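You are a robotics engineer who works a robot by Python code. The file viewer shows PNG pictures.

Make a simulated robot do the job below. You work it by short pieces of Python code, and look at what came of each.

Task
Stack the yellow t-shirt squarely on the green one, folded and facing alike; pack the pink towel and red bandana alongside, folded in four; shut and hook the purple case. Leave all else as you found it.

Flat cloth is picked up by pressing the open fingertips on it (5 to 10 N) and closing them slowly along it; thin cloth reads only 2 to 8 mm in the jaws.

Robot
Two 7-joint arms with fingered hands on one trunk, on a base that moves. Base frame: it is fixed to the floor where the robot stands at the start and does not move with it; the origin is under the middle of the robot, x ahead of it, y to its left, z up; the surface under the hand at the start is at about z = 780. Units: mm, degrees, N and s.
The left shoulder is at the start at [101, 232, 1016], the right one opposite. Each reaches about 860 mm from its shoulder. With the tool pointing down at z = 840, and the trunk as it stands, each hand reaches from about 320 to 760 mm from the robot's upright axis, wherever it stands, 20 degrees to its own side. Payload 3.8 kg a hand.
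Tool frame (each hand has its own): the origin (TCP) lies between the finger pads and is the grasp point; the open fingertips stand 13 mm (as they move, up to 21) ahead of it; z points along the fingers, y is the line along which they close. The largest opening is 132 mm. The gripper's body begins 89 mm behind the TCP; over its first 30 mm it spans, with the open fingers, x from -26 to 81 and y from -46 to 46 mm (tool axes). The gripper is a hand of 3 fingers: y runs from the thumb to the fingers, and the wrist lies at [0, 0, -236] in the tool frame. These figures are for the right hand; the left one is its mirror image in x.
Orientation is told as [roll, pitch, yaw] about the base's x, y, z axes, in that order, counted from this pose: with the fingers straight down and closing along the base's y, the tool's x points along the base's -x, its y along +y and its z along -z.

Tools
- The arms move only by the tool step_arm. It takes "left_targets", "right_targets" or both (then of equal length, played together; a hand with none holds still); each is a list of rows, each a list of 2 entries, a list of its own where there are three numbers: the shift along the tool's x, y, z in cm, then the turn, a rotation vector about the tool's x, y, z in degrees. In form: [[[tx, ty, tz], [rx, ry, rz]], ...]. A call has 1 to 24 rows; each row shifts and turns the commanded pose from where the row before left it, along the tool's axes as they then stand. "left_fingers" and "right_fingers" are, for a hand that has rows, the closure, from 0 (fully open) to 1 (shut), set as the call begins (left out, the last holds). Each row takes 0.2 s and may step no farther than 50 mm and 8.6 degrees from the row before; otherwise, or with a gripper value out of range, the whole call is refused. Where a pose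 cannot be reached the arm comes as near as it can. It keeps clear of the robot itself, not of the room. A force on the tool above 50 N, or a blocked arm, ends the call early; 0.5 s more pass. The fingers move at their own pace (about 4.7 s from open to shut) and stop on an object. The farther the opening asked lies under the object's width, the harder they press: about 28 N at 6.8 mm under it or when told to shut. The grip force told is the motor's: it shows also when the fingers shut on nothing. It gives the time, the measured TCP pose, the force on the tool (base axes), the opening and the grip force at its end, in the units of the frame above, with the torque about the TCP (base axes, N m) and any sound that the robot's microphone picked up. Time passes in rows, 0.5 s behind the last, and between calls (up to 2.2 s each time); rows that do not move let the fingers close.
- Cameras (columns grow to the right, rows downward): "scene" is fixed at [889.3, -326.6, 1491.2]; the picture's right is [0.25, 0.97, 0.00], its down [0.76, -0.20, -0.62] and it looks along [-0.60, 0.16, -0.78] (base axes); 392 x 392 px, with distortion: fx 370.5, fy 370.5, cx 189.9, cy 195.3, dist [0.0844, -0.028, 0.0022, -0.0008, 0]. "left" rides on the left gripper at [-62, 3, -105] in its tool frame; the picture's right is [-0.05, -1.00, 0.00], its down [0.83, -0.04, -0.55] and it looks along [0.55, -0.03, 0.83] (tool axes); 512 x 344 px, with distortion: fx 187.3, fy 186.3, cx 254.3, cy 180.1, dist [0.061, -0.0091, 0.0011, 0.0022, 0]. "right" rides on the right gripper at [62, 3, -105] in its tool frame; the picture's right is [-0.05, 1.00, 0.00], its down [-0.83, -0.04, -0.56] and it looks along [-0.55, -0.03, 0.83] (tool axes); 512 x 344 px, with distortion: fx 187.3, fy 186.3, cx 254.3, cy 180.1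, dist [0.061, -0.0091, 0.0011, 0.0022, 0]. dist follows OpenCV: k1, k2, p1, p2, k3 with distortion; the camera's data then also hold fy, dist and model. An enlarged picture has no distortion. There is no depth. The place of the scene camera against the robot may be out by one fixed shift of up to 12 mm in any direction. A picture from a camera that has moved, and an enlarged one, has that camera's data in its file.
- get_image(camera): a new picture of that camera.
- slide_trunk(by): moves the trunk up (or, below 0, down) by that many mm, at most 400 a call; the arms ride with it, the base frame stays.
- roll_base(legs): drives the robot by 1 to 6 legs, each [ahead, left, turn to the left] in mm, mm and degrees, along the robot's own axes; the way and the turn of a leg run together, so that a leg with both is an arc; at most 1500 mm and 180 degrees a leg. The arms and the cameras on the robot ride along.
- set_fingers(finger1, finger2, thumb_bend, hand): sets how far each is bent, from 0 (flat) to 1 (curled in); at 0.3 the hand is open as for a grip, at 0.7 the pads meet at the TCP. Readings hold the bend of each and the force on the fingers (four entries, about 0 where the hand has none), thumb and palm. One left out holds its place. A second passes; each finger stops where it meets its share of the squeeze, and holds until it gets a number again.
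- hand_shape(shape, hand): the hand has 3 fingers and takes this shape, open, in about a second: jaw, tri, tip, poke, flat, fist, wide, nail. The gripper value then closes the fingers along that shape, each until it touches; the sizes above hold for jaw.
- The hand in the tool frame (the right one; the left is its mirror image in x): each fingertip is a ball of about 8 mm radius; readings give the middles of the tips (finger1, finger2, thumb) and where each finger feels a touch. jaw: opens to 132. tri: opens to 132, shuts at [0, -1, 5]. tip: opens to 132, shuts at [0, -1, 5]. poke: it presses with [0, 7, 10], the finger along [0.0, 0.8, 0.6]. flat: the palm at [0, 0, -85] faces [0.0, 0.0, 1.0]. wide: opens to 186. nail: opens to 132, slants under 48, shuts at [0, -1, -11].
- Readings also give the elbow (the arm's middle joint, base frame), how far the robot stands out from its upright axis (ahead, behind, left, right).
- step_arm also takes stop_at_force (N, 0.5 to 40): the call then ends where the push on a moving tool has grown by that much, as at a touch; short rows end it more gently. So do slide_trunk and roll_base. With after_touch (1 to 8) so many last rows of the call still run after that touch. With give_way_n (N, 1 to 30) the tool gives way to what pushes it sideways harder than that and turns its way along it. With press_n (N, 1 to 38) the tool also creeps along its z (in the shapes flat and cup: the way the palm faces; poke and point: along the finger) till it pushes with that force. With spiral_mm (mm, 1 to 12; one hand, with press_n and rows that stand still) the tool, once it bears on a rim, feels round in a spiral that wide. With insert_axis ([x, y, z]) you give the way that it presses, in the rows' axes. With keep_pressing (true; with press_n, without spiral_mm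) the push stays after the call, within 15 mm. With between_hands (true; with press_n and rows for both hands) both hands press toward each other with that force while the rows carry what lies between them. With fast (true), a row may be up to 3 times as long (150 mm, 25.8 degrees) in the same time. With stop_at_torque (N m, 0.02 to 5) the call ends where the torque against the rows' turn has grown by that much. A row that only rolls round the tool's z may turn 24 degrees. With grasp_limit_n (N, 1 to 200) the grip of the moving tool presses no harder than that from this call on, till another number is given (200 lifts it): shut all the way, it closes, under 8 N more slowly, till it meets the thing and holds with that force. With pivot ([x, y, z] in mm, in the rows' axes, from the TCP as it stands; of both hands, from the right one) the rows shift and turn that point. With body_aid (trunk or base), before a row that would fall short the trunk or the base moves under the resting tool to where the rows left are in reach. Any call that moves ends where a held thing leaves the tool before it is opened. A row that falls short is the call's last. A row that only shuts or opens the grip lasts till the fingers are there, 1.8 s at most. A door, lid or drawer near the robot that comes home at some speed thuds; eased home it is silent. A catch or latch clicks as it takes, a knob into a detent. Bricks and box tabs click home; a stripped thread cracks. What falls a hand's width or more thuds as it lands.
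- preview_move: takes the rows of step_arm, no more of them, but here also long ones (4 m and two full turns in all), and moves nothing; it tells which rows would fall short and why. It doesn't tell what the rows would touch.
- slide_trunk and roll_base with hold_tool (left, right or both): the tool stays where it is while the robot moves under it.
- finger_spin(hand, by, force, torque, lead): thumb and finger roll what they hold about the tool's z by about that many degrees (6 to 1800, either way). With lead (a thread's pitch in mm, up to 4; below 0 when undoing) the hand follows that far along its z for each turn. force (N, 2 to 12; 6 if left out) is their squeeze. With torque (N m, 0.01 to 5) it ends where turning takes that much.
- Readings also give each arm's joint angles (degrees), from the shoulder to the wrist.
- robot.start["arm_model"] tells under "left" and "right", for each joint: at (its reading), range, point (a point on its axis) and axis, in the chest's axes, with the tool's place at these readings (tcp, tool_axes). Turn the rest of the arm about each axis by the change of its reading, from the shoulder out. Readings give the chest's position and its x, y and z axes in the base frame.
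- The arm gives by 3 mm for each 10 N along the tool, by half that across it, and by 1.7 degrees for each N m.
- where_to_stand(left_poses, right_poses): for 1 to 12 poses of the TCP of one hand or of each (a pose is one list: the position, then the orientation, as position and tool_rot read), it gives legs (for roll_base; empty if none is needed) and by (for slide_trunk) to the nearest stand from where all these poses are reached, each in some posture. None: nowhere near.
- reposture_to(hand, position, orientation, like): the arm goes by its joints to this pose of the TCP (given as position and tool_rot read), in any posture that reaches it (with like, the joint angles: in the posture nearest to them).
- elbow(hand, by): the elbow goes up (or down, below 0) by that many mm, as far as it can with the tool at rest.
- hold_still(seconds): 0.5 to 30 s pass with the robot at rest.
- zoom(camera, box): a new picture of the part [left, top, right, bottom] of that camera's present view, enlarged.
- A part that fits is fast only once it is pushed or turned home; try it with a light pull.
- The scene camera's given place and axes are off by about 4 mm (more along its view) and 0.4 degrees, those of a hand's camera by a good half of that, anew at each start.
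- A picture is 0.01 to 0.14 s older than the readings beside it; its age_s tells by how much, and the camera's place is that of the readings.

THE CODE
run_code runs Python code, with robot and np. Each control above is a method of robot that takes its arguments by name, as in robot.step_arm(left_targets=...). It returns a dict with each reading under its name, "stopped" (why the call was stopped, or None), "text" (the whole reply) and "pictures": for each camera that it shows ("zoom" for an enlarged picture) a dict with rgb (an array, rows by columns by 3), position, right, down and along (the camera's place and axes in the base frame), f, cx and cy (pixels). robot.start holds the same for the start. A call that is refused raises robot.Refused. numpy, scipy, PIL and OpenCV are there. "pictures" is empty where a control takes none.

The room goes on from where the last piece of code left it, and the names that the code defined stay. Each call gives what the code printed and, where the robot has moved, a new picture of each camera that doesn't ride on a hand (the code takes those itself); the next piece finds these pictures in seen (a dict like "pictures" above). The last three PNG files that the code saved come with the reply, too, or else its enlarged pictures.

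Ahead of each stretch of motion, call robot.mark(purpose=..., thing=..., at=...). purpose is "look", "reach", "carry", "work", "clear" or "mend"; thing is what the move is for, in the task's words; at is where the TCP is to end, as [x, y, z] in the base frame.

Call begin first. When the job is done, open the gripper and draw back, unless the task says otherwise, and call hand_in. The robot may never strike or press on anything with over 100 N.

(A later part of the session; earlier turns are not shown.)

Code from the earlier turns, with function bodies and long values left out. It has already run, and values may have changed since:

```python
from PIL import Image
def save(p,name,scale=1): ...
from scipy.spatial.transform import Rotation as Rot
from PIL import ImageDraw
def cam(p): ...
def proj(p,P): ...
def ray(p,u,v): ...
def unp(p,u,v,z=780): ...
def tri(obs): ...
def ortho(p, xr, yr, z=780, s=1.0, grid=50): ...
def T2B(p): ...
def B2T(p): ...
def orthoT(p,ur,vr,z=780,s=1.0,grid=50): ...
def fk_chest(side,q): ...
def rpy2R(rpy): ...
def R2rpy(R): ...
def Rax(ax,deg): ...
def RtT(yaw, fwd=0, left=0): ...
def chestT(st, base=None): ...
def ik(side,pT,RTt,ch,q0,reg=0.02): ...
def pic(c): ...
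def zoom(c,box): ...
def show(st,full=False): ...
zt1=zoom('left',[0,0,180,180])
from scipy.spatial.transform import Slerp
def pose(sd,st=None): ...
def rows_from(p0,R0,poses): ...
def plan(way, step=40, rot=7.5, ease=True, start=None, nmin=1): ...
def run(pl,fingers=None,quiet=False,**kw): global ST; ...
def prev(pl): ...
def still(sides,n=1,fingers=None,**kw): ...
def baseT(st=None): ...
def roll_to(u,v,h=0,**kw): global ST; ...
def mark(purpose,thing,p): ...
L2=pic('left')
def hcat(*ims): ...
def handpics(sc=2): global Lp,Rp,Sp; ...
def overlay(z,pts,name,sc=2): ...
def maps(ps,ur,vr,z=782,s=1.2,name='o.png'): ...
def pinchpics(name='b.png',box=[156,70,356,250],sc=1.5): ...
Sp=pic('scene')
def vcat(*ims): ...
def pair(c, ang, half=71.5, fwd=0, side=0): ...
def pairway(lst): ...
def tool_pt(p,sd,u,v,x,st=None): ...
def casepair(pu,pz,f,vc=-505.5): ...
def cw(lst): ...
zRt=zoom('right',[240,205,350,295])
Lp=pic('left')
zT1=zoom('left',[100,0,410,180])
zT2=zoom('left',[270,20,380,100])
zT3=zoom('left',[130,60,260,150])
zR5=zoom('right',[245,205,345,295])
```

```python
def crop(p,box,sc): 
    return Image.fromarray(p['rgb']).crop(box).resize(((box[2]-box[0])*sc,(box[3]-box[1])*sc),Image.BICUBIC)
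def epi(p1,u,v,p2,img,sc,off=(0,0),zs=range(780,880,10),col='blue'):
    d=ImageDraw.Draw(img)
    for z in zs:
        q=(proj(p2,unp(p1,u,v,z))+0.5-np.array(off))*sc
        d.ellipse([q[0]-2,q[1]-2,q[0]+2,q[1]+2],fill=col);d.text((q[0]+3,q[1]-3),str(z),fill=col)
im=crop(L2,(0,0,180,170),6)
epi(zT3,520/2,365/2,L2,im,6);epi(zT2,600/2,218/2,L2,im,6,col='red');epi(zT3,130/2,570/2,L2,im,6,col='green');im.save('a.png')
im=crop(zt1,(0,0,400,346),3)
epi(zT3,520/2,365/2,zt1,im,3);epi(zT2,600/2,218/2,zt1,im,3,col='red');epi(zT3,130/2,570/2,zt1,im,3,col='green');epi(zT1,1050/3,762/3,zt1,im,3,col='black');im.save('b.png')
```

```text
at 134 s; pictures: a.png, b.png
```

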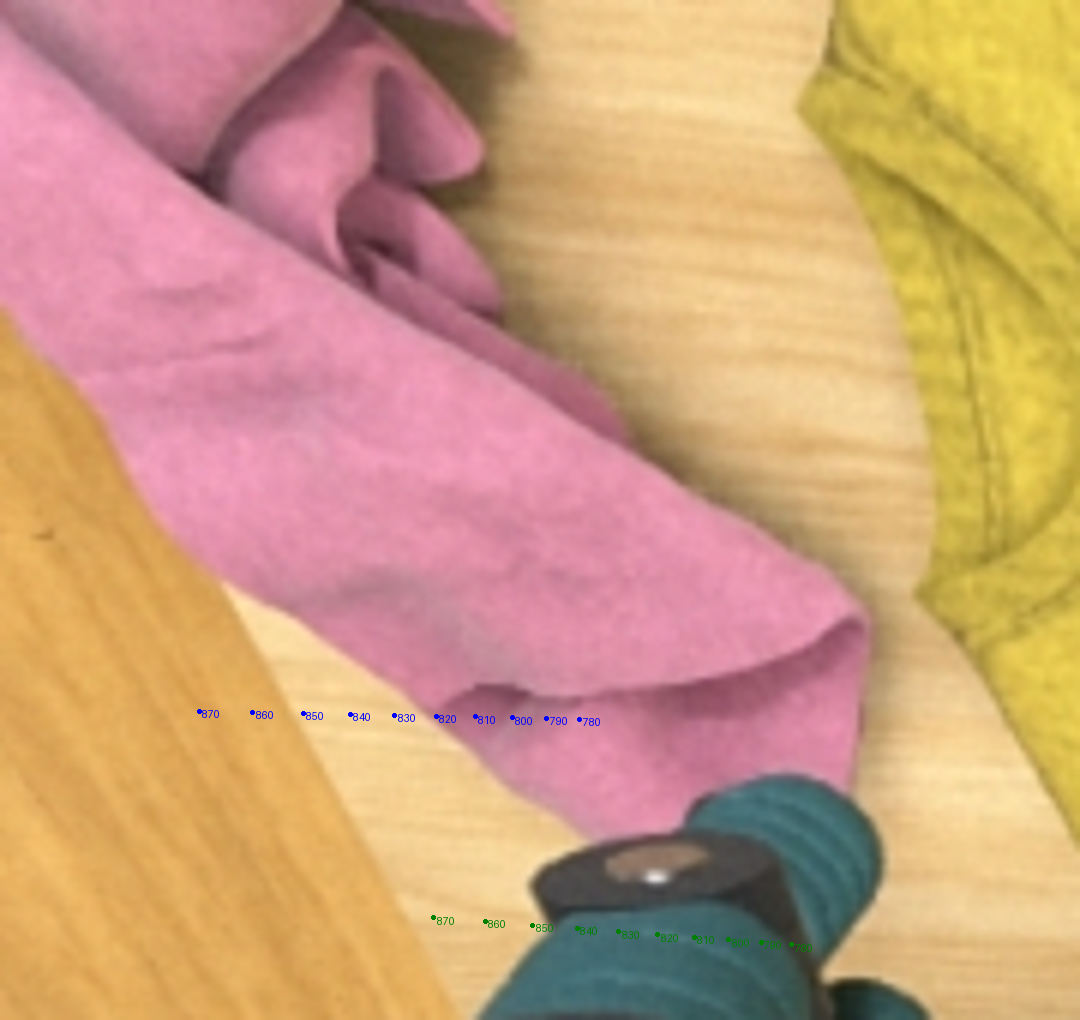

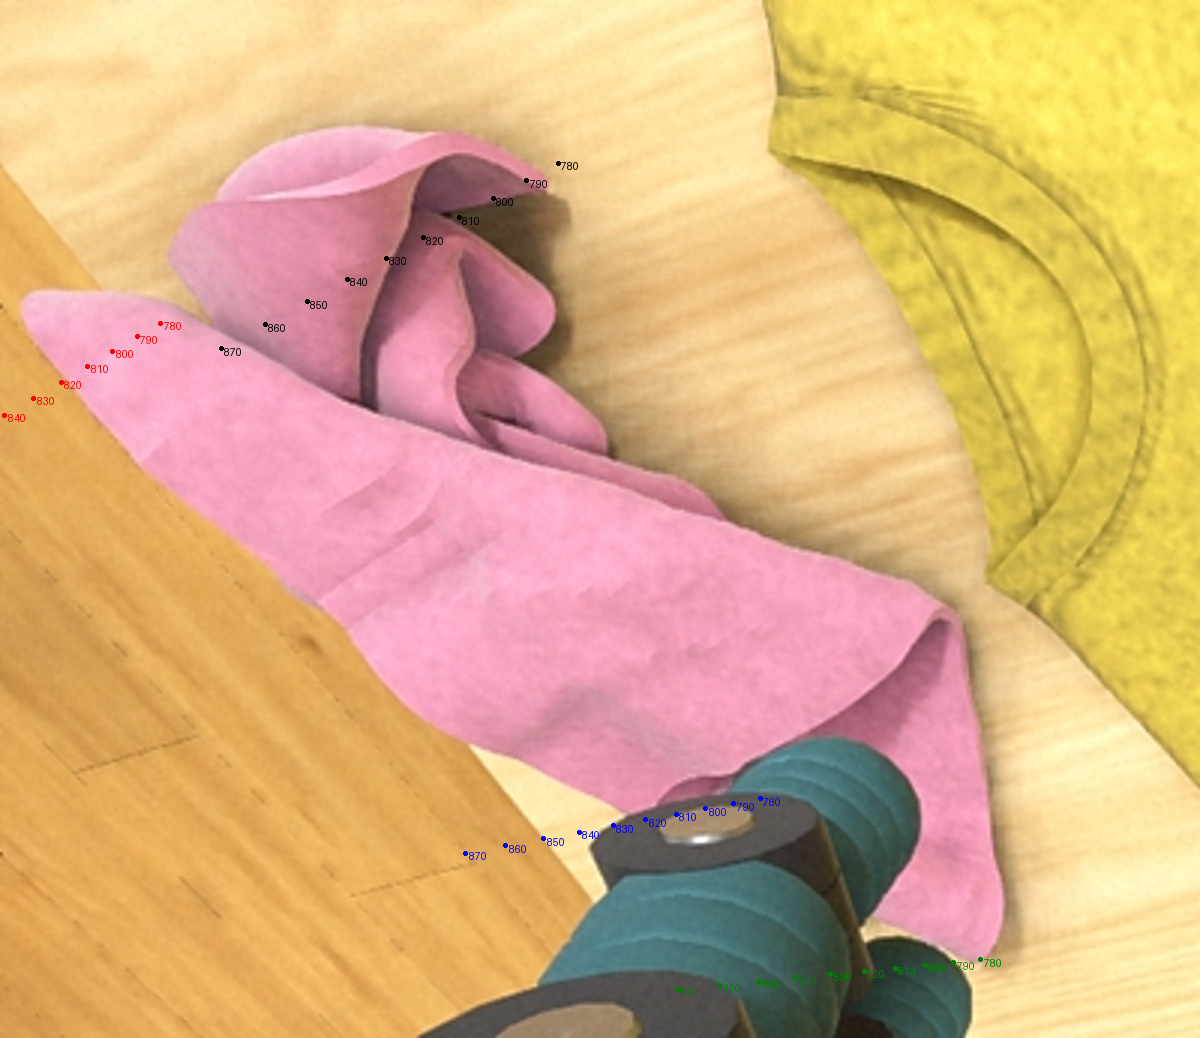

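```python
im=crop(L2,(0,0,180,170),6);im2=crop(zt1,(0,0,400,346),3)
pts=[(480,532),(540,538),(600,548),(660,566),(730,548),(800,520),(900,505),(1030,495),(1130,460),(1200,430)]
for (u,v),col in zip(pts,['blue','red','green','black','white']*2):
    epi(zT1,u/3,v/3,L2,im,6,col=col,zs=range(800,880,10));epi(zT1,u/3,v/3,zt1,im2,3,col=col,zs=range(800,880,10))
im.save('a.png');im2.save('b.png')
for (u,v) in pts: print((u,v),[B2T(unp(zT1,u/3,v/3,z)).round().tolist() for z in (825,845)])
```

```text
(480, 532) [[431.0, 266.0, 825.0], [436.0, 271.0, 845.0]]
(540, 538) [[445.0, 265.0, 825.0], [449.0, 270.0, 845.0]]
(600, 548) [[459.0, 263.0, 825.0], [462.0, 268.0, 845.0]]
(660, 566) [[474.0, 260.0, 825.0], [475.0, 265.0, 845.0]]
(730, 548) [[490.0, 265.0, 825.0], [491.0, 270.0, 845.0]]
(800, 520) [[507.0, 272.0, 825.0], [506.0, 276.0, 845.0]]
(900, 505) [[530.0, 276.0, 825.0], [527.0, 280.0, 845.0]]
(1030, 495) [[560.0, 280.0, 825.0], [555.0, 284.0, 845.0]]
(1130, 460) [[582.0, 289.0, 825.0], [575.0, 292.0, 845.0]]
(1200, 430) [[596.0, 296.0, 825.0], [588.0, 298.0, 845.0]]
at 134 s; pictures: a.png, b.png
```

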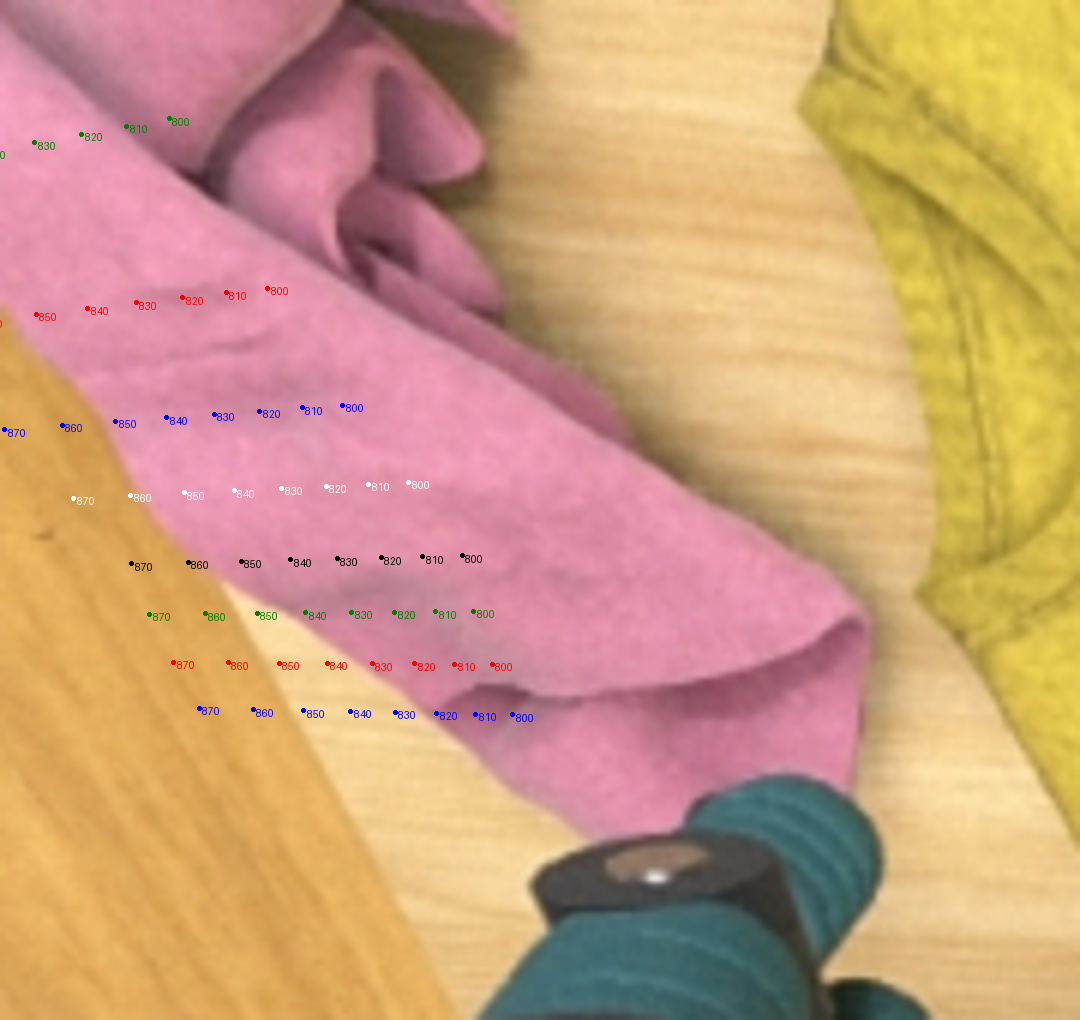

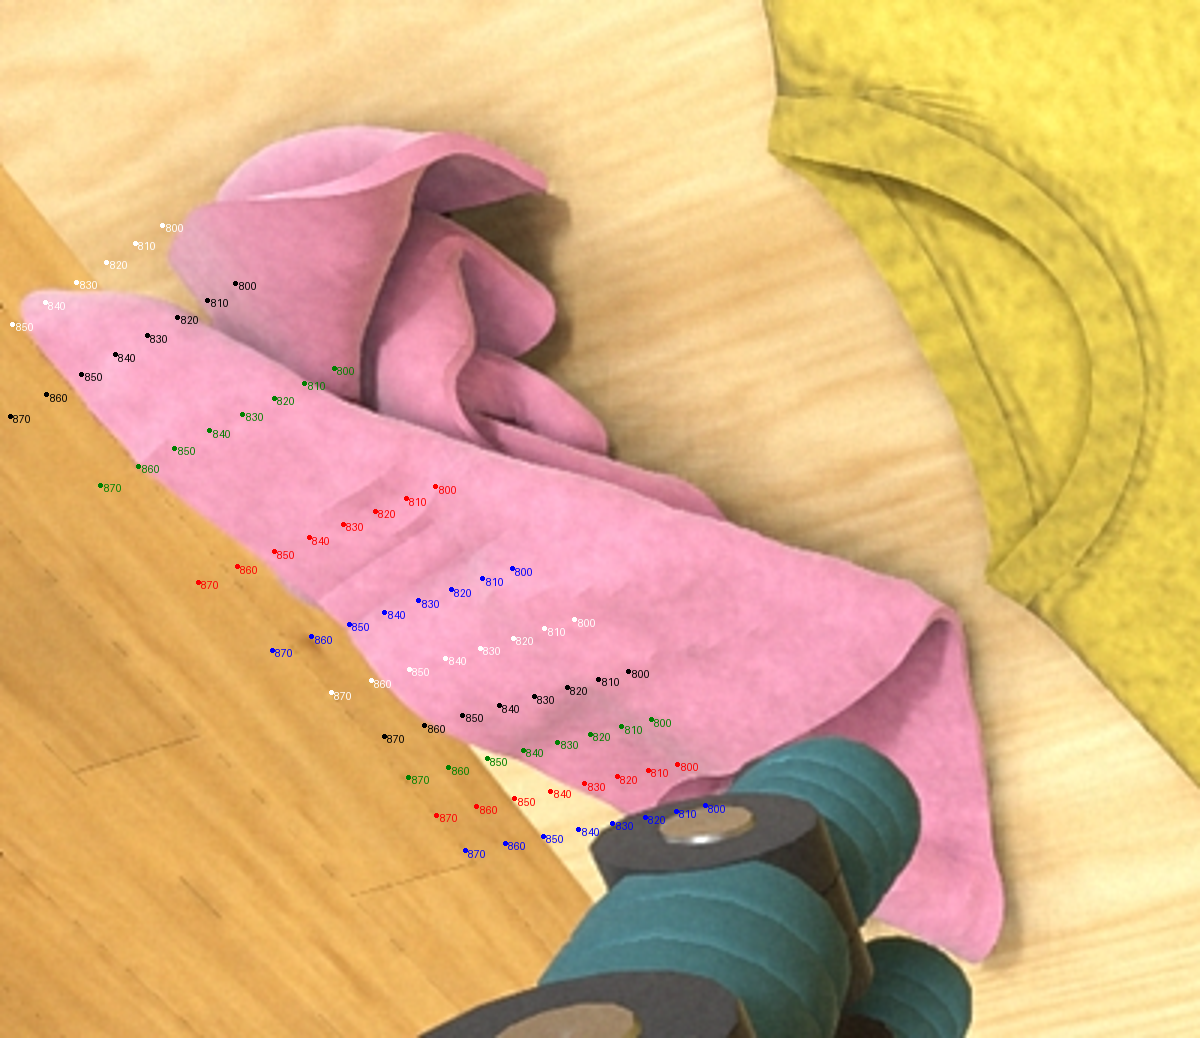

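```python
def frame(z,x):
    z=np.array(z,float);z/=np.linalg.norm(z);x=np.array(x,float);x-=z*(x@z);x/=np.linalg.norm(x);return np.array([x,np.cross(z,x),z]).T
RA=frame([0.1,-0.88,-0.46],[0.82,0.03,0.55]);GA=np.array([451,253,833.])
pre=GA-65*RA[:,2]
Rm=Slerp([0,1],Rot.from_matrix([pose('left')[1],RA]))([0.7]).as_matrix()[0]
pl=plan({'left':[([462,305,915],Rm),(pre,RA)]},step=30)
pl_in=plan({'left':[(GA-5*RA[:,2],RA)]},start={'left':pl['left'][-1]})
prev({'left':pl['left']+pl_in['left']})
mark('reach','pink towel',GA)
run(pl,{'left':0.80})
Lp=pic('left');zA=zoom('left',[140,70,370,260])
overlay(zA,[[431,266,824],[447,267,832],[461,267,843],[476,268,858],[491,273,860],[585,333,795]],'a.png');save(Lp,'l.png',2)
```

```text
15 rows: every row is in reach
left fingertips at the last pose, as now bent (base frame): [[340.0, 361.0, 842.0], [361.0, 363.0, 853.0], [363.0, 386.0, 818.0]]
["left joints allow a turn about the tool's z of: [200.0, -150.0]"]
t 136.6 stopped None
left T [444.5 310.5 862.8] rpyT [ 58.7  28.1 170.9] F [-1.6, 0.1, 1.4] w 25.8 g 0.0 q [97, 105, -112, 113, -1, 48, 25]
right T [605.4 -28.5 960.2] rpyT [-0.2  0.  90.4] F [0.0, 0.0, 0.1] w 23.5 g 0.0 q [115, 48, -70, 85, 97, -97, -117]
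base T [57.6 46.9] 0.5 chest [  91.6   48.4 1101.4] bow 23.7 [-401.0, 81.0]
 err left [ 0.   0.2 -0.2] 0.6
at 137 s; pictures: scene, a.png, l.png
```

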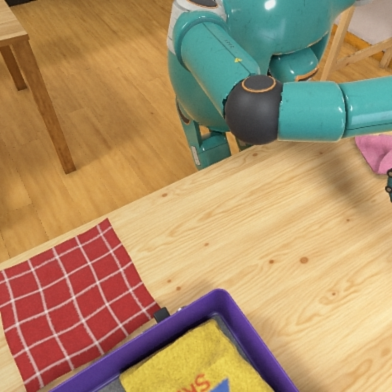

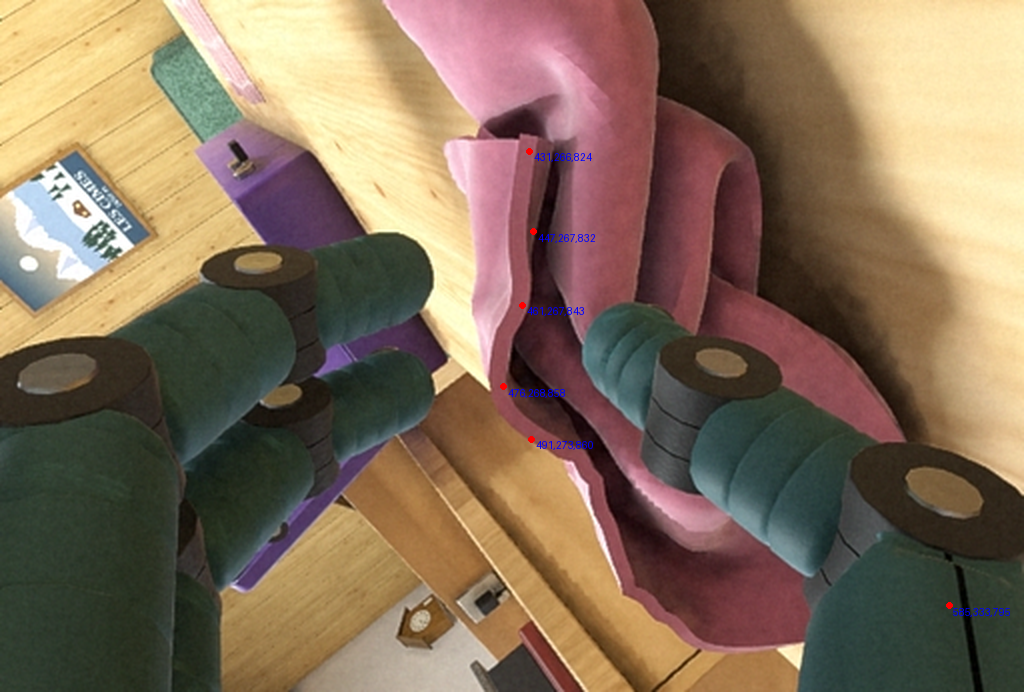

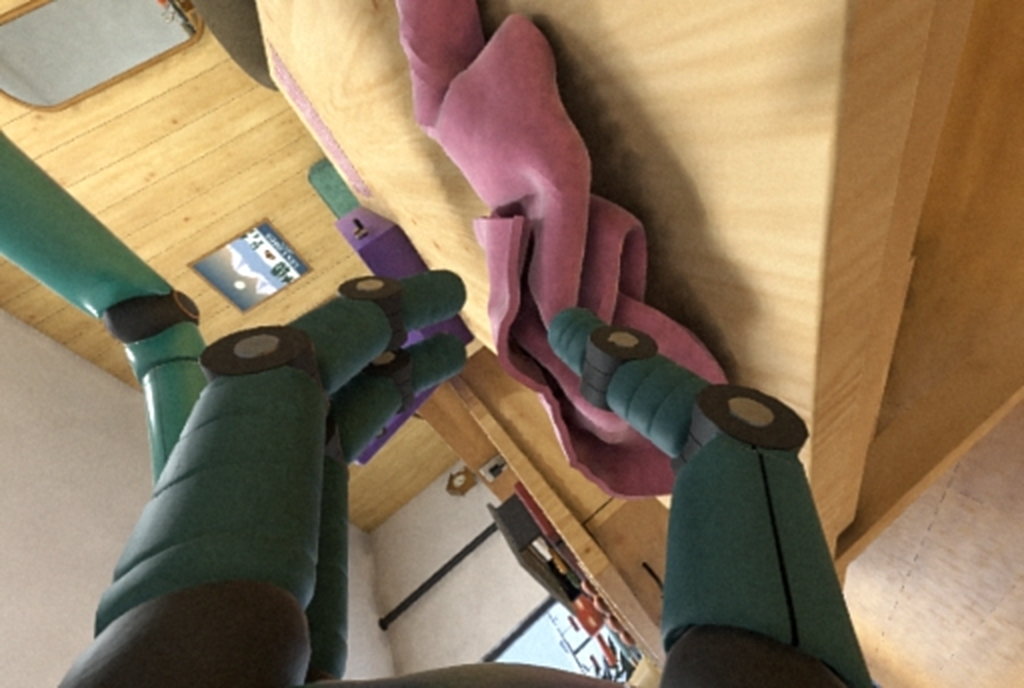

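```python
X,e=tri([(zT3,520/2,364/2),(zA,526/2,138/2)]);A=B2T(X);print(A.round(1),e)
P,R=pose('left')
for q in (A,[447,267,832],[461,267,843],[476,268,858]): print((R.T@(np.array(q)-P)).round(1))
tgt=P+R@np.array([7,10,64.])
print(tgt.round())
run(plan({'left':[(P+R@np.array([7,10,30.]),R),(tgt,R)]},step=14),stop_at_force=6)
zA2=zoom('left',[140,70,370,260]);save(zA2,'a.png',2)
```

```text
[429.  265.7 823. ] [0.4620727928963096, 0.462072792896393]
[-26.   -2.5  56.1]
[-6.3 -4.9 52.8]
[11.1 -3.3 49.2]
[31.1  0.4 43.1]
[453. 249. 844.]
["left joints allow a turn about the tool's z of: [210.0, -160.0]"]
t 139.8 stopped None
left T [452.2 247.9 844.4] rpyT [ 58.6  28.1 170.8] F [-2.1, 0.2, 2.0] w 26.0 g 0.0 q [96, 96, -111, 117, 3, 36, 22]
right T [605.5 -28.5 959.9] rpyT [-0.2  0.  90.4] F [0.1, -0.1, 0.1] w 23.5 g 0.1 q [114, 48, -71, 84, 97, -96, -117]
base T [57.6 46.9] 0.5 chest [  90.4   48.4 1104.3] bow 23.4 [-401.0, 81.0]
 err left [-0.4 -0.7  0.1] 0.1
at 140 s; pictures: scene, a.png
```

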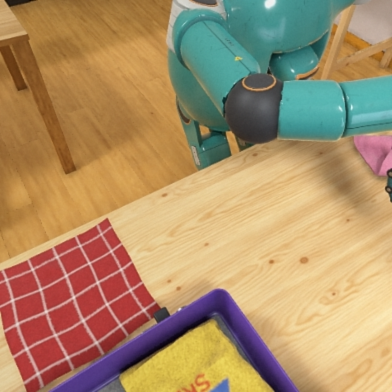

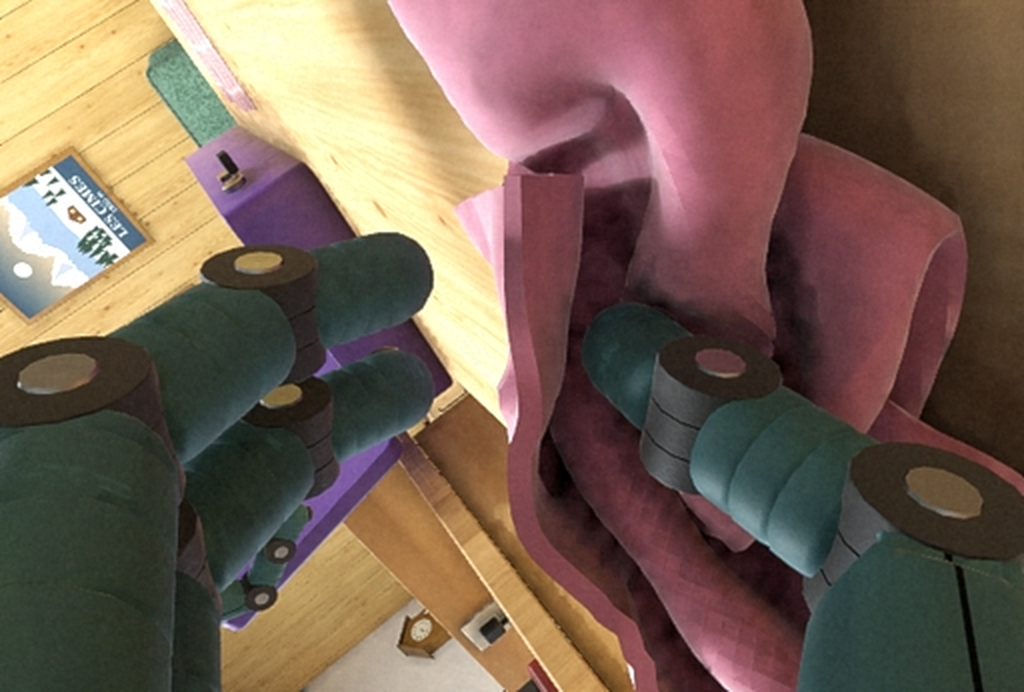

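```python
for x in (-28,-33): print(tool_pt(zA2,'left',514/2,176/2,x).round(1))
still(['left'],n=5,fingers={'left':1})
zA2=zoom('left',[140,70,370,260]);save(zA2,'a.png',2)
```

```text
[-28.    1.   20.7]
[-33.    1.3   2.9]
["left joints allow a turn about the tool's z of: [210.0, -160.0]"]
t 142.4 stopped None
left T [452.1 248.  844.4] rpyT [ 58.6  28.1 170.8] F [-2.0, 0.3, 1.4] w 0.0 g 27.8 q [97, 96, -111, 117, 3, 36, 22]
right T [605.4 -28.5 960.2] rpyT [-0.2  0.  90.4] F [0.0, 0.0, 0.2] w 23.5 g 0.2 q [114, 48, -70, 84, 97, -96, -117]
base T [57.5 46.9] 0.5 chest [  90.4   48.3 1104.3] bow 23.4 [-401.0, 81.0]
 err left [-0.2  0.1  0. ] 0.0
at 142 s; pictures: scene, a.png
```

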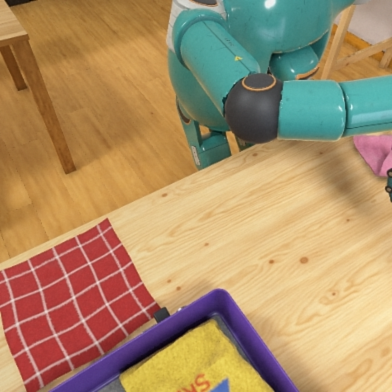

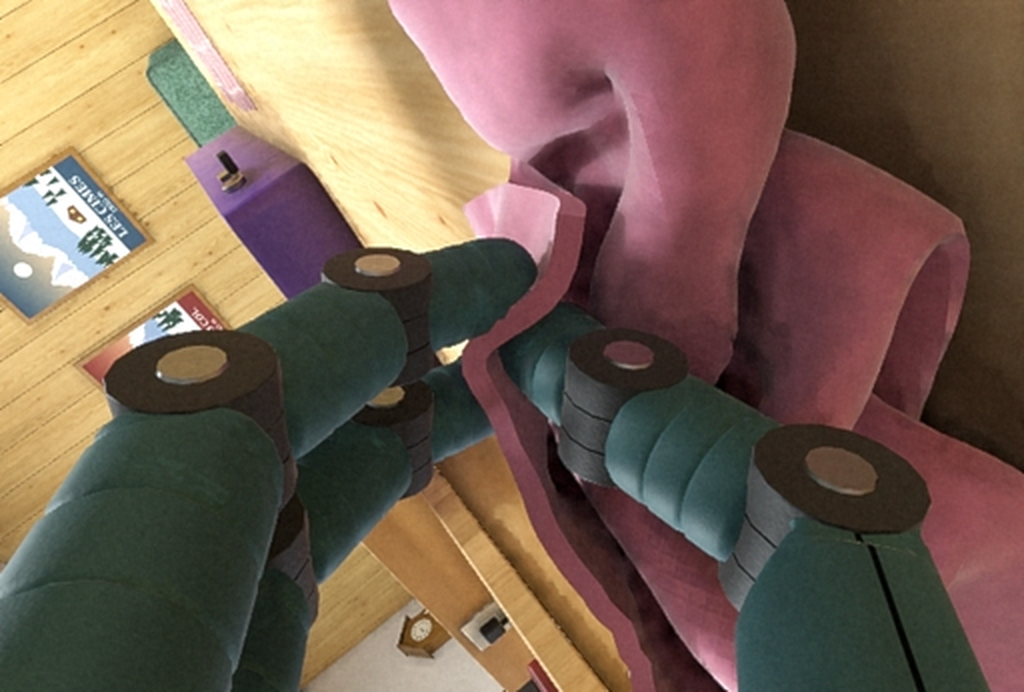

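```python
for p in ([480,-80,1240],[480,-80,1100],[480,-80,950],[480,0,950],[480,-80,800],[430,-80,1100],[520,-100,950]): print(p,proj(Sp,T2B(p)).round())
R1_=RtT(90,35,-25)
sl=Slerp([0,1],Rot.from_matrix([pose('left')[1],R1_]))
RR0=pose('right')[1];RR1=RtT(90,10,50);sr=Slerp([0,1],Rot.from_matrix([RR0,RR1]))
way={'left':[([456,238,900],sl([0.1]).as_matrix()[0]),([470,150,1050],sl([0.45]).as_matrix()[0]),([490,30,1170],sl([0.8]).as_matrix()[0]),([505,-60,1240],R1_)],
     'right':[([595,-90,965],sr([0.15]).as_matrix()[0]),([550,-190,975],sr([0.5]).as_matrix()[0]),([510,-250,980],sr([0.8]).as_matrix()[0]),([495,-270,980],RR1)]}
pl=plan(way,step=28,rot=6)
prev(pl)
```

```text
[480, -80, 1240] [400.  23.]
[480, -80, 1100] [360. 110.]
[480, -80, 950] [332. 172.]
[480, 0, 950] [361. 156.]
[480, -80, 800] [312. 217.]
[430, -80, 1100] [337.  94.]
[520, -100, 950] [340. 190.]
20 rows: every row is in reach
left fingertips at the last pose, as now bent (base frame): [[497.0, 97.0, 1229.0], [504.0, 75.0, 1237.0], [507.0, 91.0, 1240.0]]
right fingertips at the last pose, as now bent (base frame): [[534.0, -120.0, 965.0], [530.0, -105.0, 983.0], [573.0, -107.0, 980.0]]
at 142 s; pictures: scene
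```

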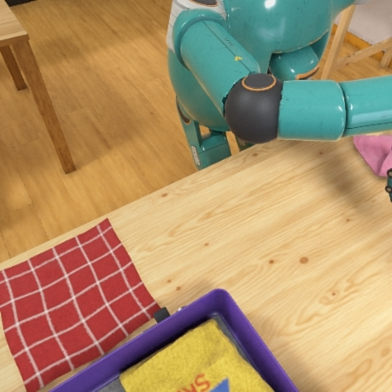

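```python
mark('work','pink towel',[505,-60,1240])
run(pl,{'right':0.62})
handpics();save(Sp,'s.png',2.5)
```

```text
["left joints allow a turn about the tool's z of: [270.0, -70.0]", "right joints allow a turn about the tool's z of: [350.0, -30.0]"]
t 147.6 stopped None
left T [ 503.   -61.9 1238.6] rpyT [-34.9  24.7  90. ] F [-0.7, 0.3, 0.8] w 0.0 g 27.7 q [156, 44, -75, 96, -81, 78, 102]
right T [ 495.6 -270.7  979.9] rpyT [-10.4 -49.8  90.4] F [0.2, 0.0, 0.1] w 49.0 g 0.0 q [16, 85, 20, 105, 130, -76, -157]
base T [57.5 46.9] 0.5 chest [  91.6   48.1 1100.6] bow 23.9 [-401.0, 81.0]
 err left [-2.  -1.9 -1.4] 0.3
 err right [ 0.6 -0.7 -0.1] 0.3
at 148 s; pictures: scene, l.png, r.png, s.png
```

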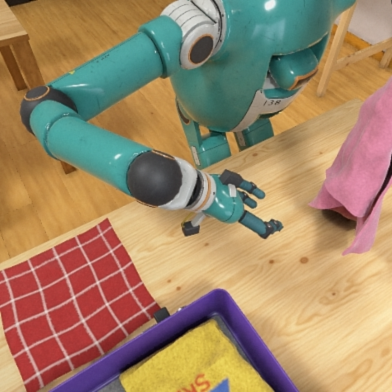

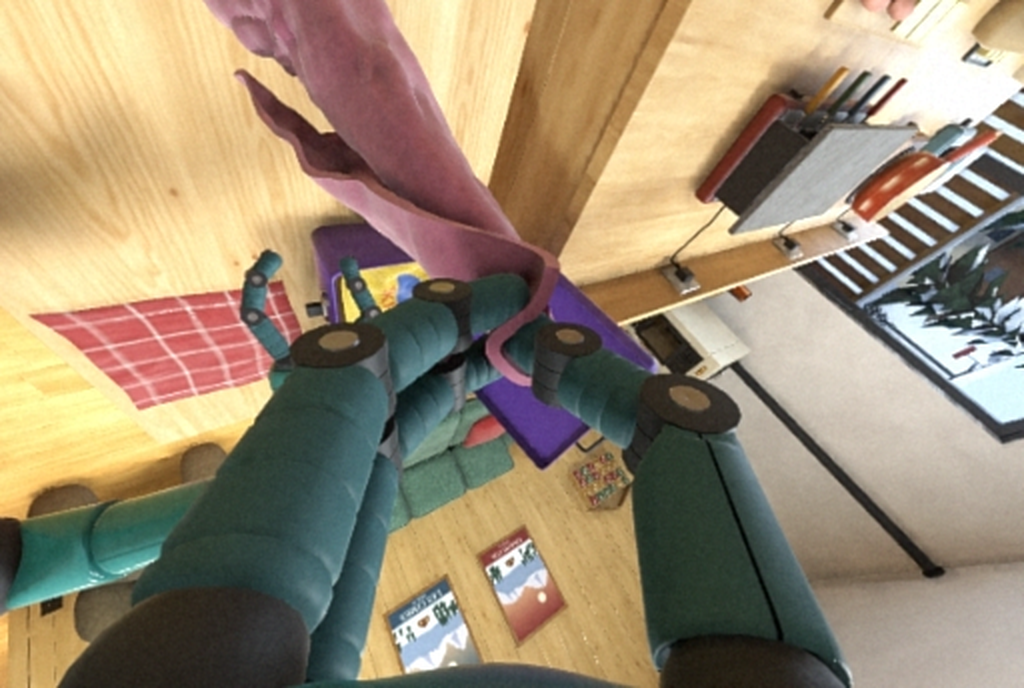

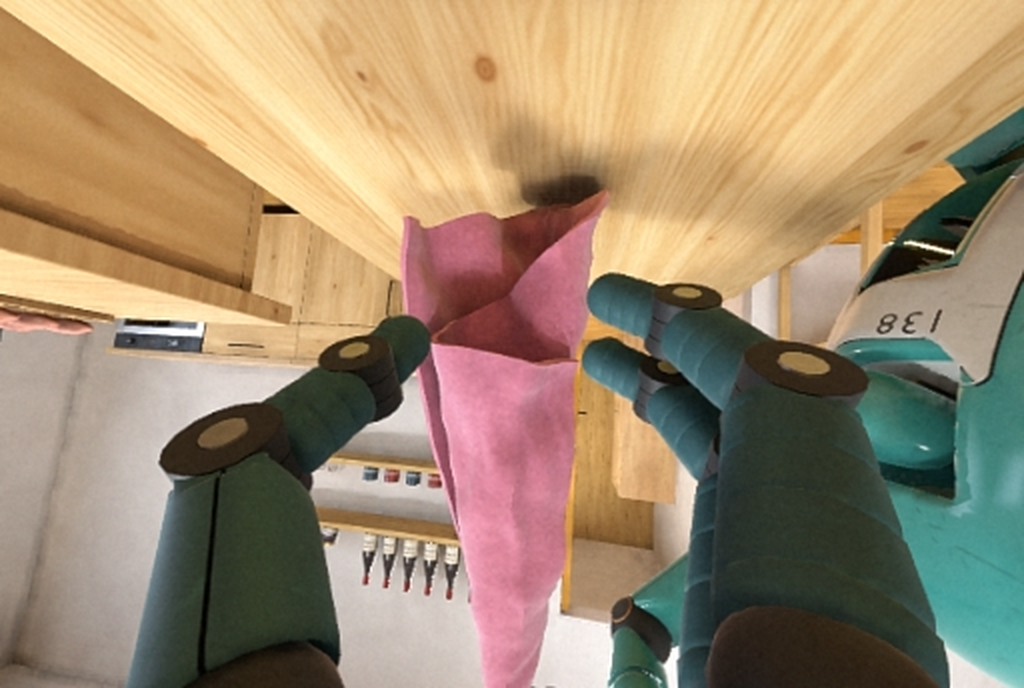

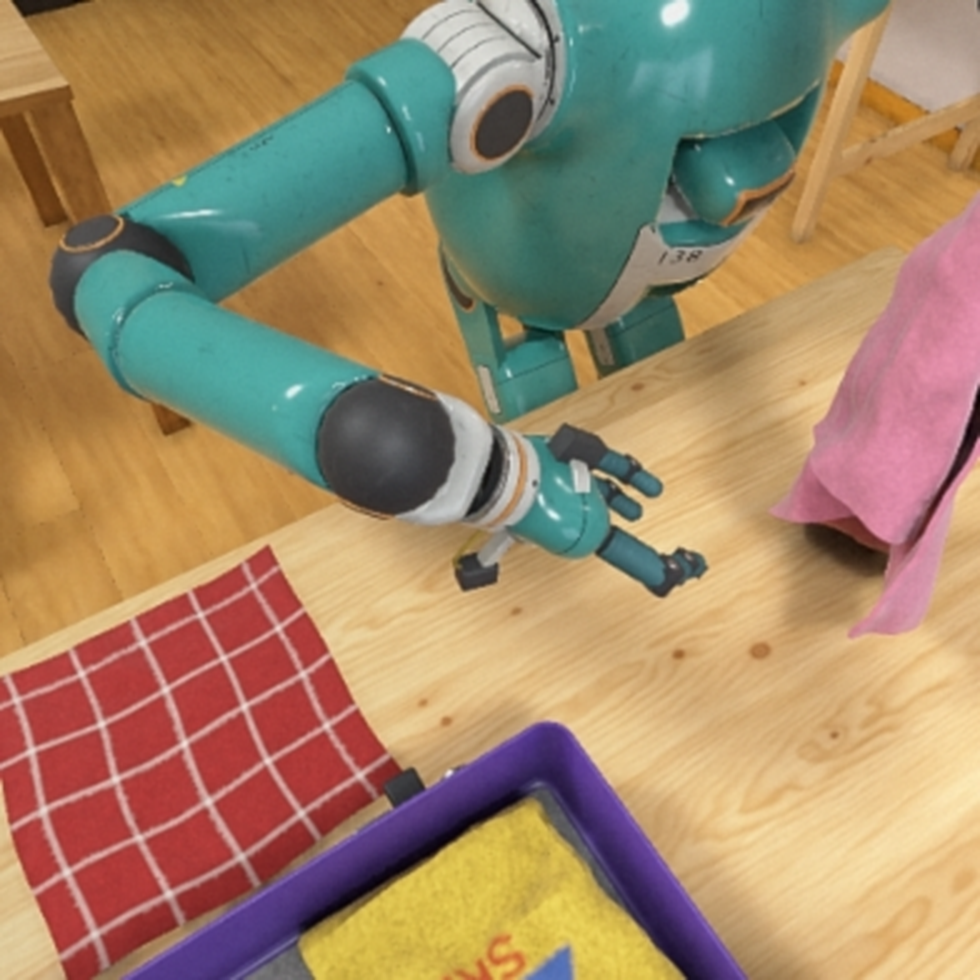

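```python
zs=zoom('scene',[292,150,392,270]);zr=zoom('right',[170,70,340,220]);zl=zoom('left',[70,0,300,180])
save(zs,'a.png',2.5);Image.fromarray(zr['rgb']).resize((1024,692),Image.LANCZOS).save('b.png');save(zl,'c.png',2)
```

```text
at 150 s; pictures: a.png, b.png, c.png
```

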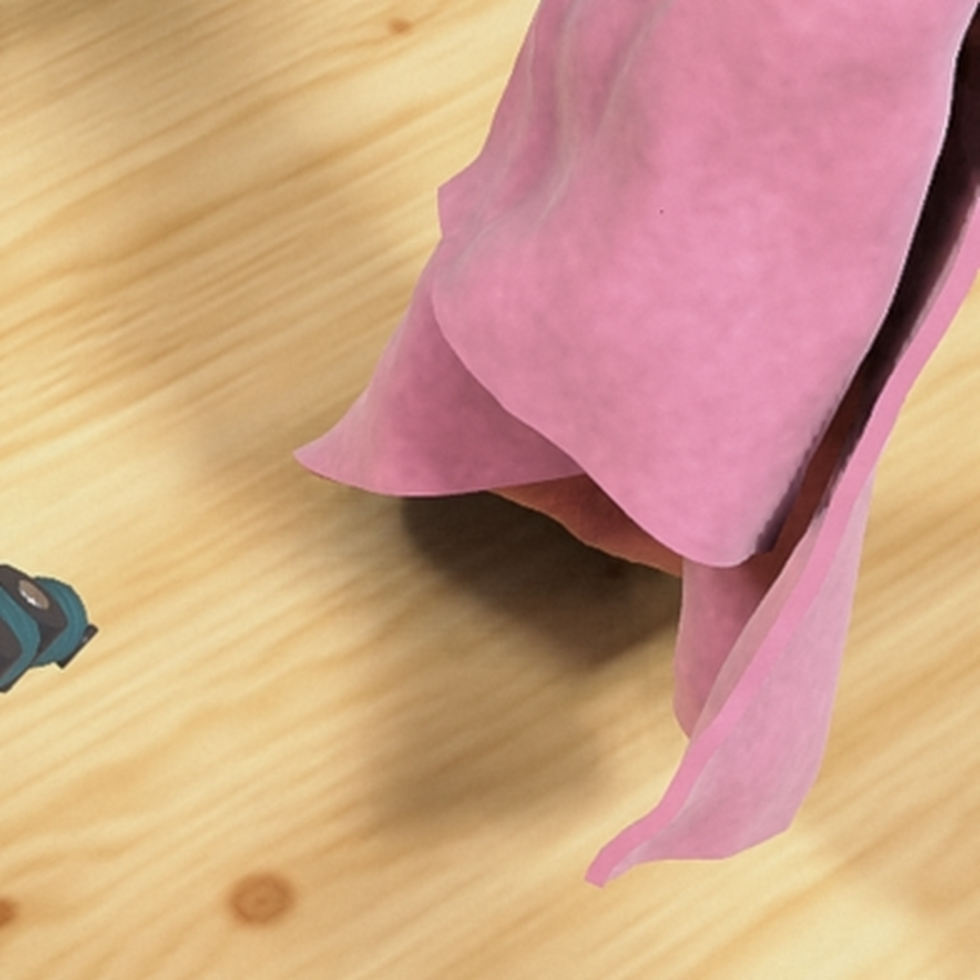

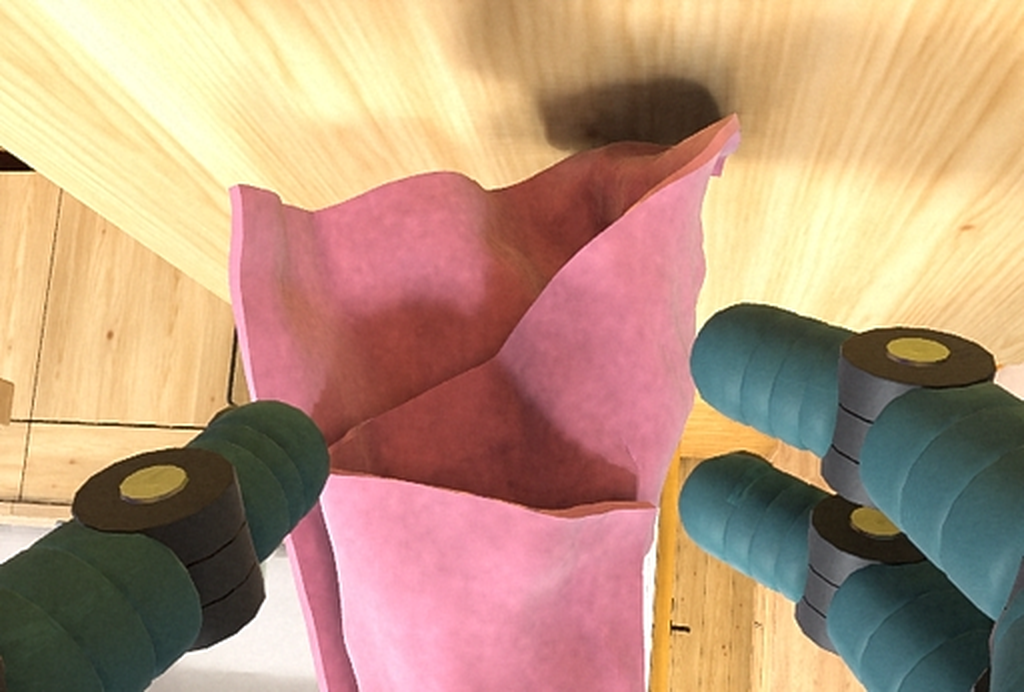

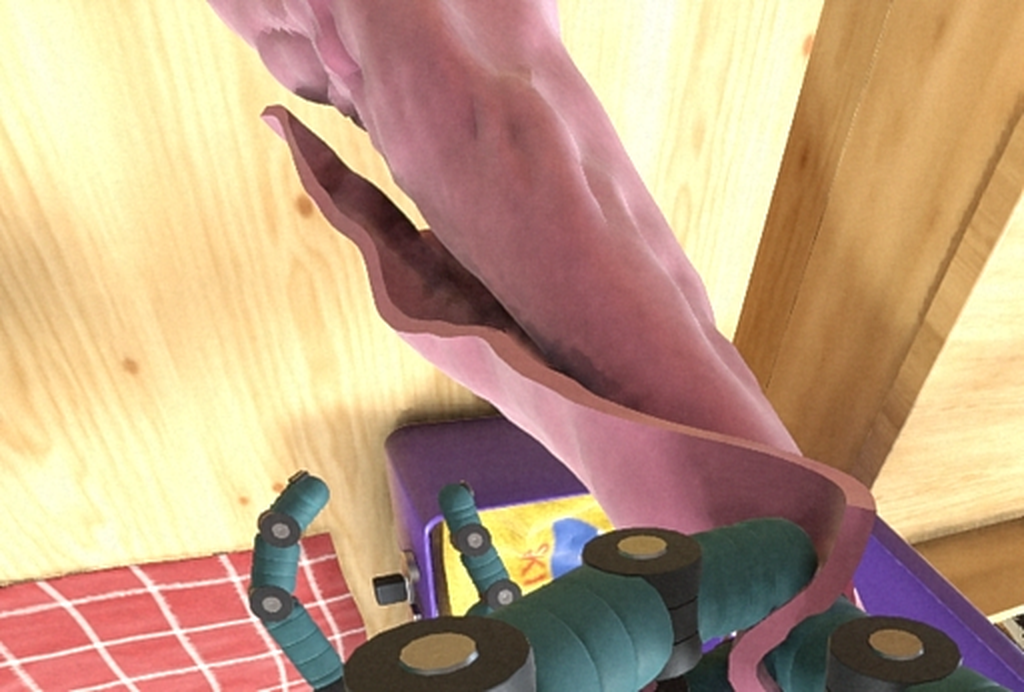

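```python
X,e=tri([(zs,594/2.5,882/2.5),(zr,235/2,190/2),(zl,268/2,112/2)]);E=B2T(X);print('E',E.round(1),np.round(e,1))
X,e=tri([(zr,235/2,190/2),(zl,268/2,112/2)]);print('E hands',B2T(X).round(1),np.round(e,1))
X,e=tri([(zs,594/2.5,882/2.5),(zr,235/2,190/2)]);print('E s/r',B2T(X).round(1),np.round(e,1))
X,e=tri([(zs,760/2.5,552/2.5),(zr,325/2,478/2)]);print('B?',B2T(X).round(1),np.round(e,1))
X,e=tri([(zs,296/2.5,456/2.5),(zr,738/2,118/2)]);print('near low',B2T(X).round(1),np.round(e,1))
X,e=tri([(zs,440/2.5,190/2.5),(zr,655/2,507/2)]);print('near fold',B2T(X).round(1),np.round(e,1))
X,e=tri([(zs,790/2.5,830/2.5),(zr,312/2,212/2)]);print('E bottom edge',B2T(X).round(1),np.round(e,1))
X,e=tri([(zs,690/2.5,738/2.5),(zr,450/2,172/2)]);print('bottom edge 2',B2T(X).round(1),np.round(e,1))
print(B2T(zr['position']).round(),B2T(zl['position']).round())
```

```text
E [ 569.2 -151.6  872.1] [42.8 38.6 76.3]
E hands [ 541.5 -165.9  882.9] [54.7 54.7]
E s/r [ 612.4 -148.4  878.1] [0.8 0.8]
B? [ 590.2 -114.4  961.1] [4. 4.]
near low [456.9 -75.  814.1] [2.1 2.1]
near fold [ 480.  -102.3  963.8] [3.5 3.5]
E bottom edge [619.6 -78.3 851.6] [2.3 2.3]
bottom edge 2 [576.4 -49.2 817.2] [6.5 6.5]
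[ 475. -390.  998.] [ 441.   30. 1289.]
at 150 s; pictures: none, as the robot has not moved
```

```python
pts=[[612,-148,878],[590,-114,961],[457,-75,814],[480,-102,964],[620,-78,852]]
Lp=pic('left');overlay(Lp,pts,'a.png')
zr2=zoom('right',[180,150,330,344]);save(zr2,'b.png',2)
zs2=zoom('scene',[300,50,392,200]);save(zs2,'c.png',2.5)
```

```text
at 152 s; pictures: a.png, b.png, c.png
```

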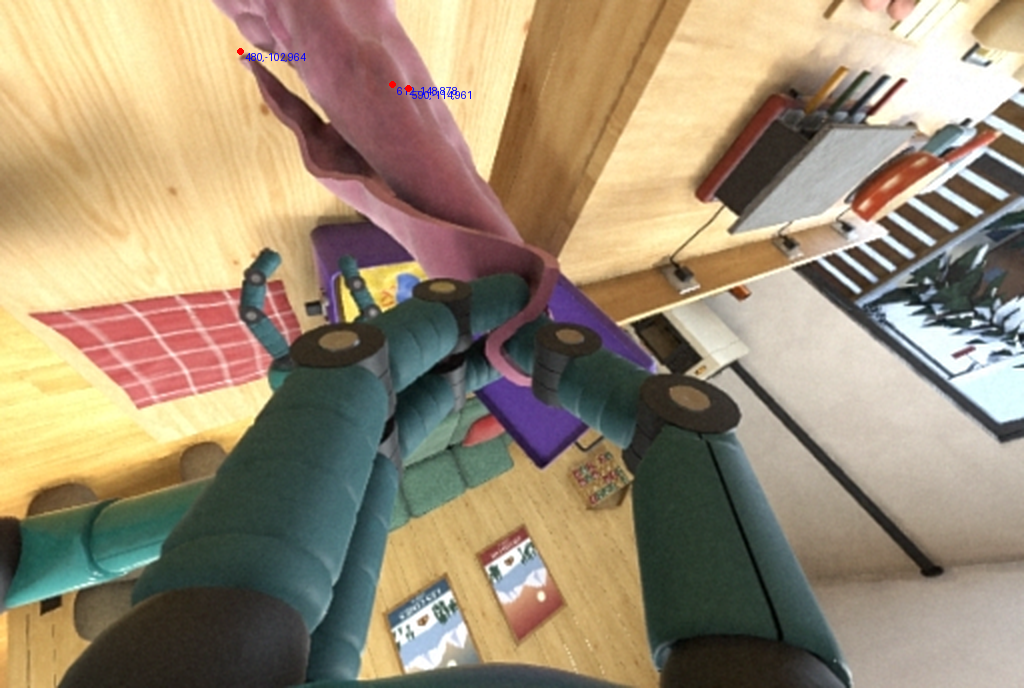

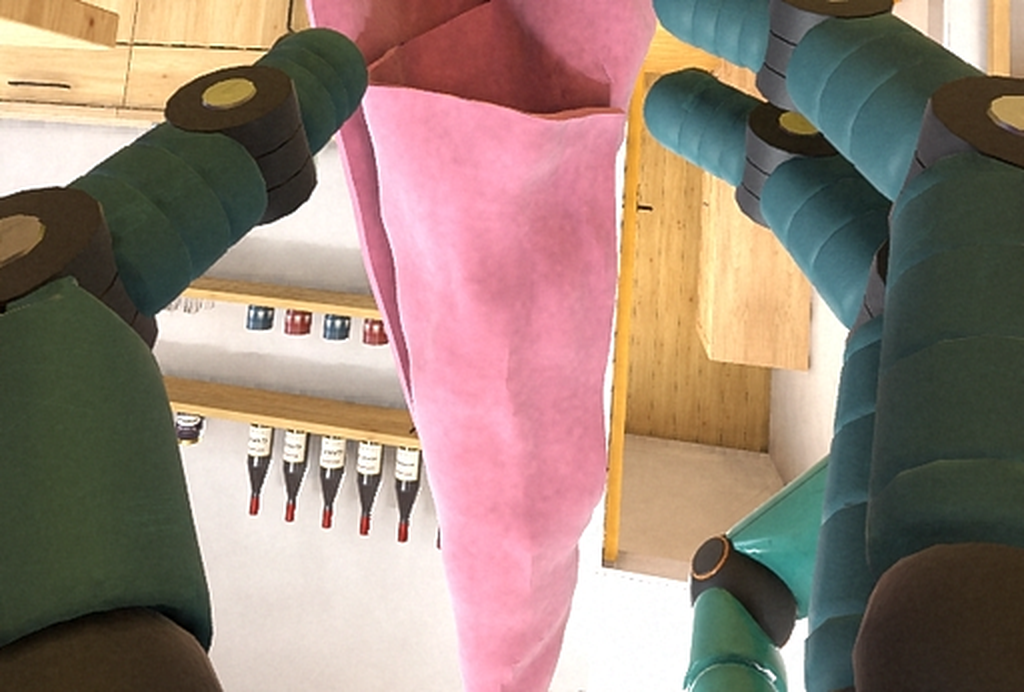

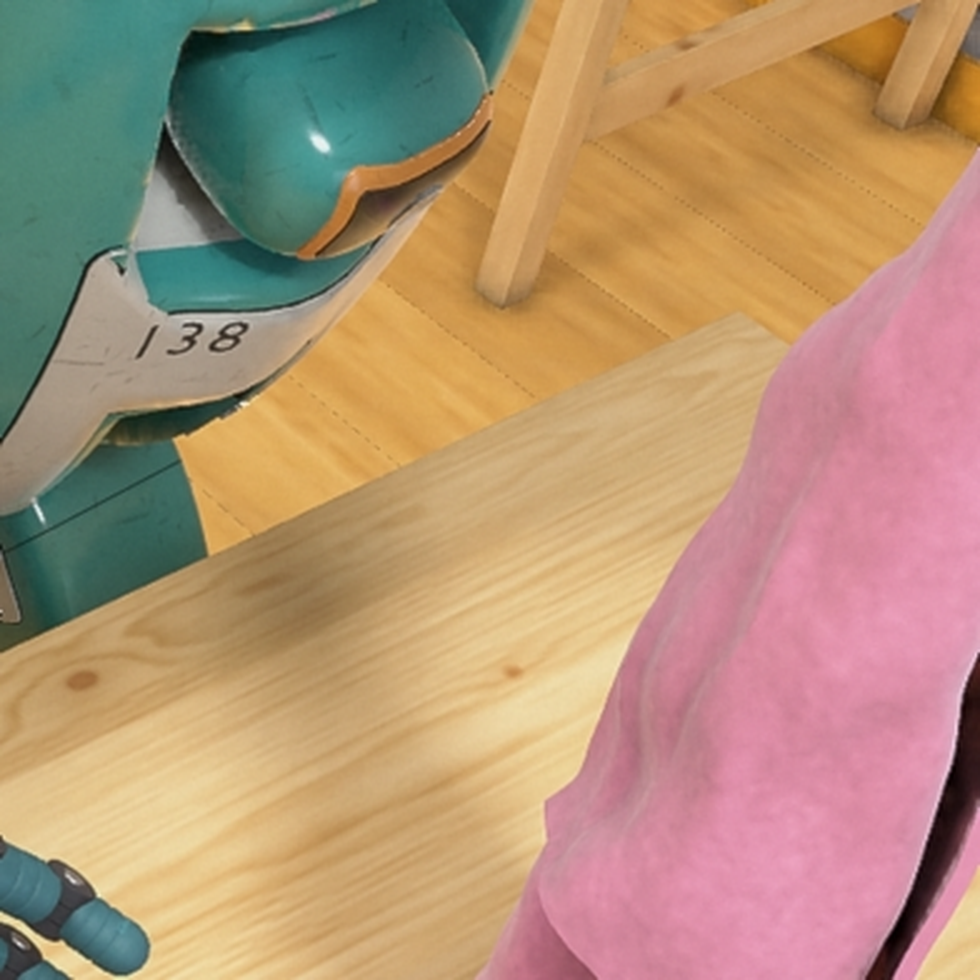

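```python
RE=RtT(90,5,58);GE=np.array([611,-126,893.])
pre=GE-75*RE[:,2]
pl=plan({'right':[([570,-235,955],RtT(90,8,54)),(pre,RE)]},step=28)
pl_in=plan({'right':[(GE-5*RE[:,2],RE)]},start={'right':pl['right'][-1]})
prev({'right':pl['right']+pl_in['right']})
mark('reach','pink towel',GE)
run(pl)
zs=zoom('scene',[300,190,392,282]);zr=zoom('right',[150,70,360,260]);save(zs,'a.png',2.5);save(zr,'b.png',2)
```

```text
9 rows: every row is in reach
right fingertips at the last pose, as now bent (base frame): [[590.0, 46.0, 881.0], [586.0, 58.0, 902.0], [655.0, 65.0, 895.0]]
["right joints allow a turn about the tool's z of: [350.0, -20.0]"]
t 153.6 stopped None
left T [ 503.2  -61.7 1239.1] rpyT [-34.9  24.8  90. ] F [-0.9, 0.0, 0.6] w 0.0 g 27.5 q [156, 44, -75, 97, -81, 78, 102]
right T [ 603.5 -188.7  932.9] rpyT [ -4.6 -57.9  89.7] F [0.1, -0.1, -0.2] w 49.0 g 0.1 q [55, 66, -13, 86, 120, -79, -158]
base T [57.5 46.9] 0.5 chest [  91.4   48.2 1101.5] bow 23.7 [-401.0, 81.0]
 err right [-1.   0.7  0.3] 0.2
at 154 s; pictures: scene, a.png, b.png
```

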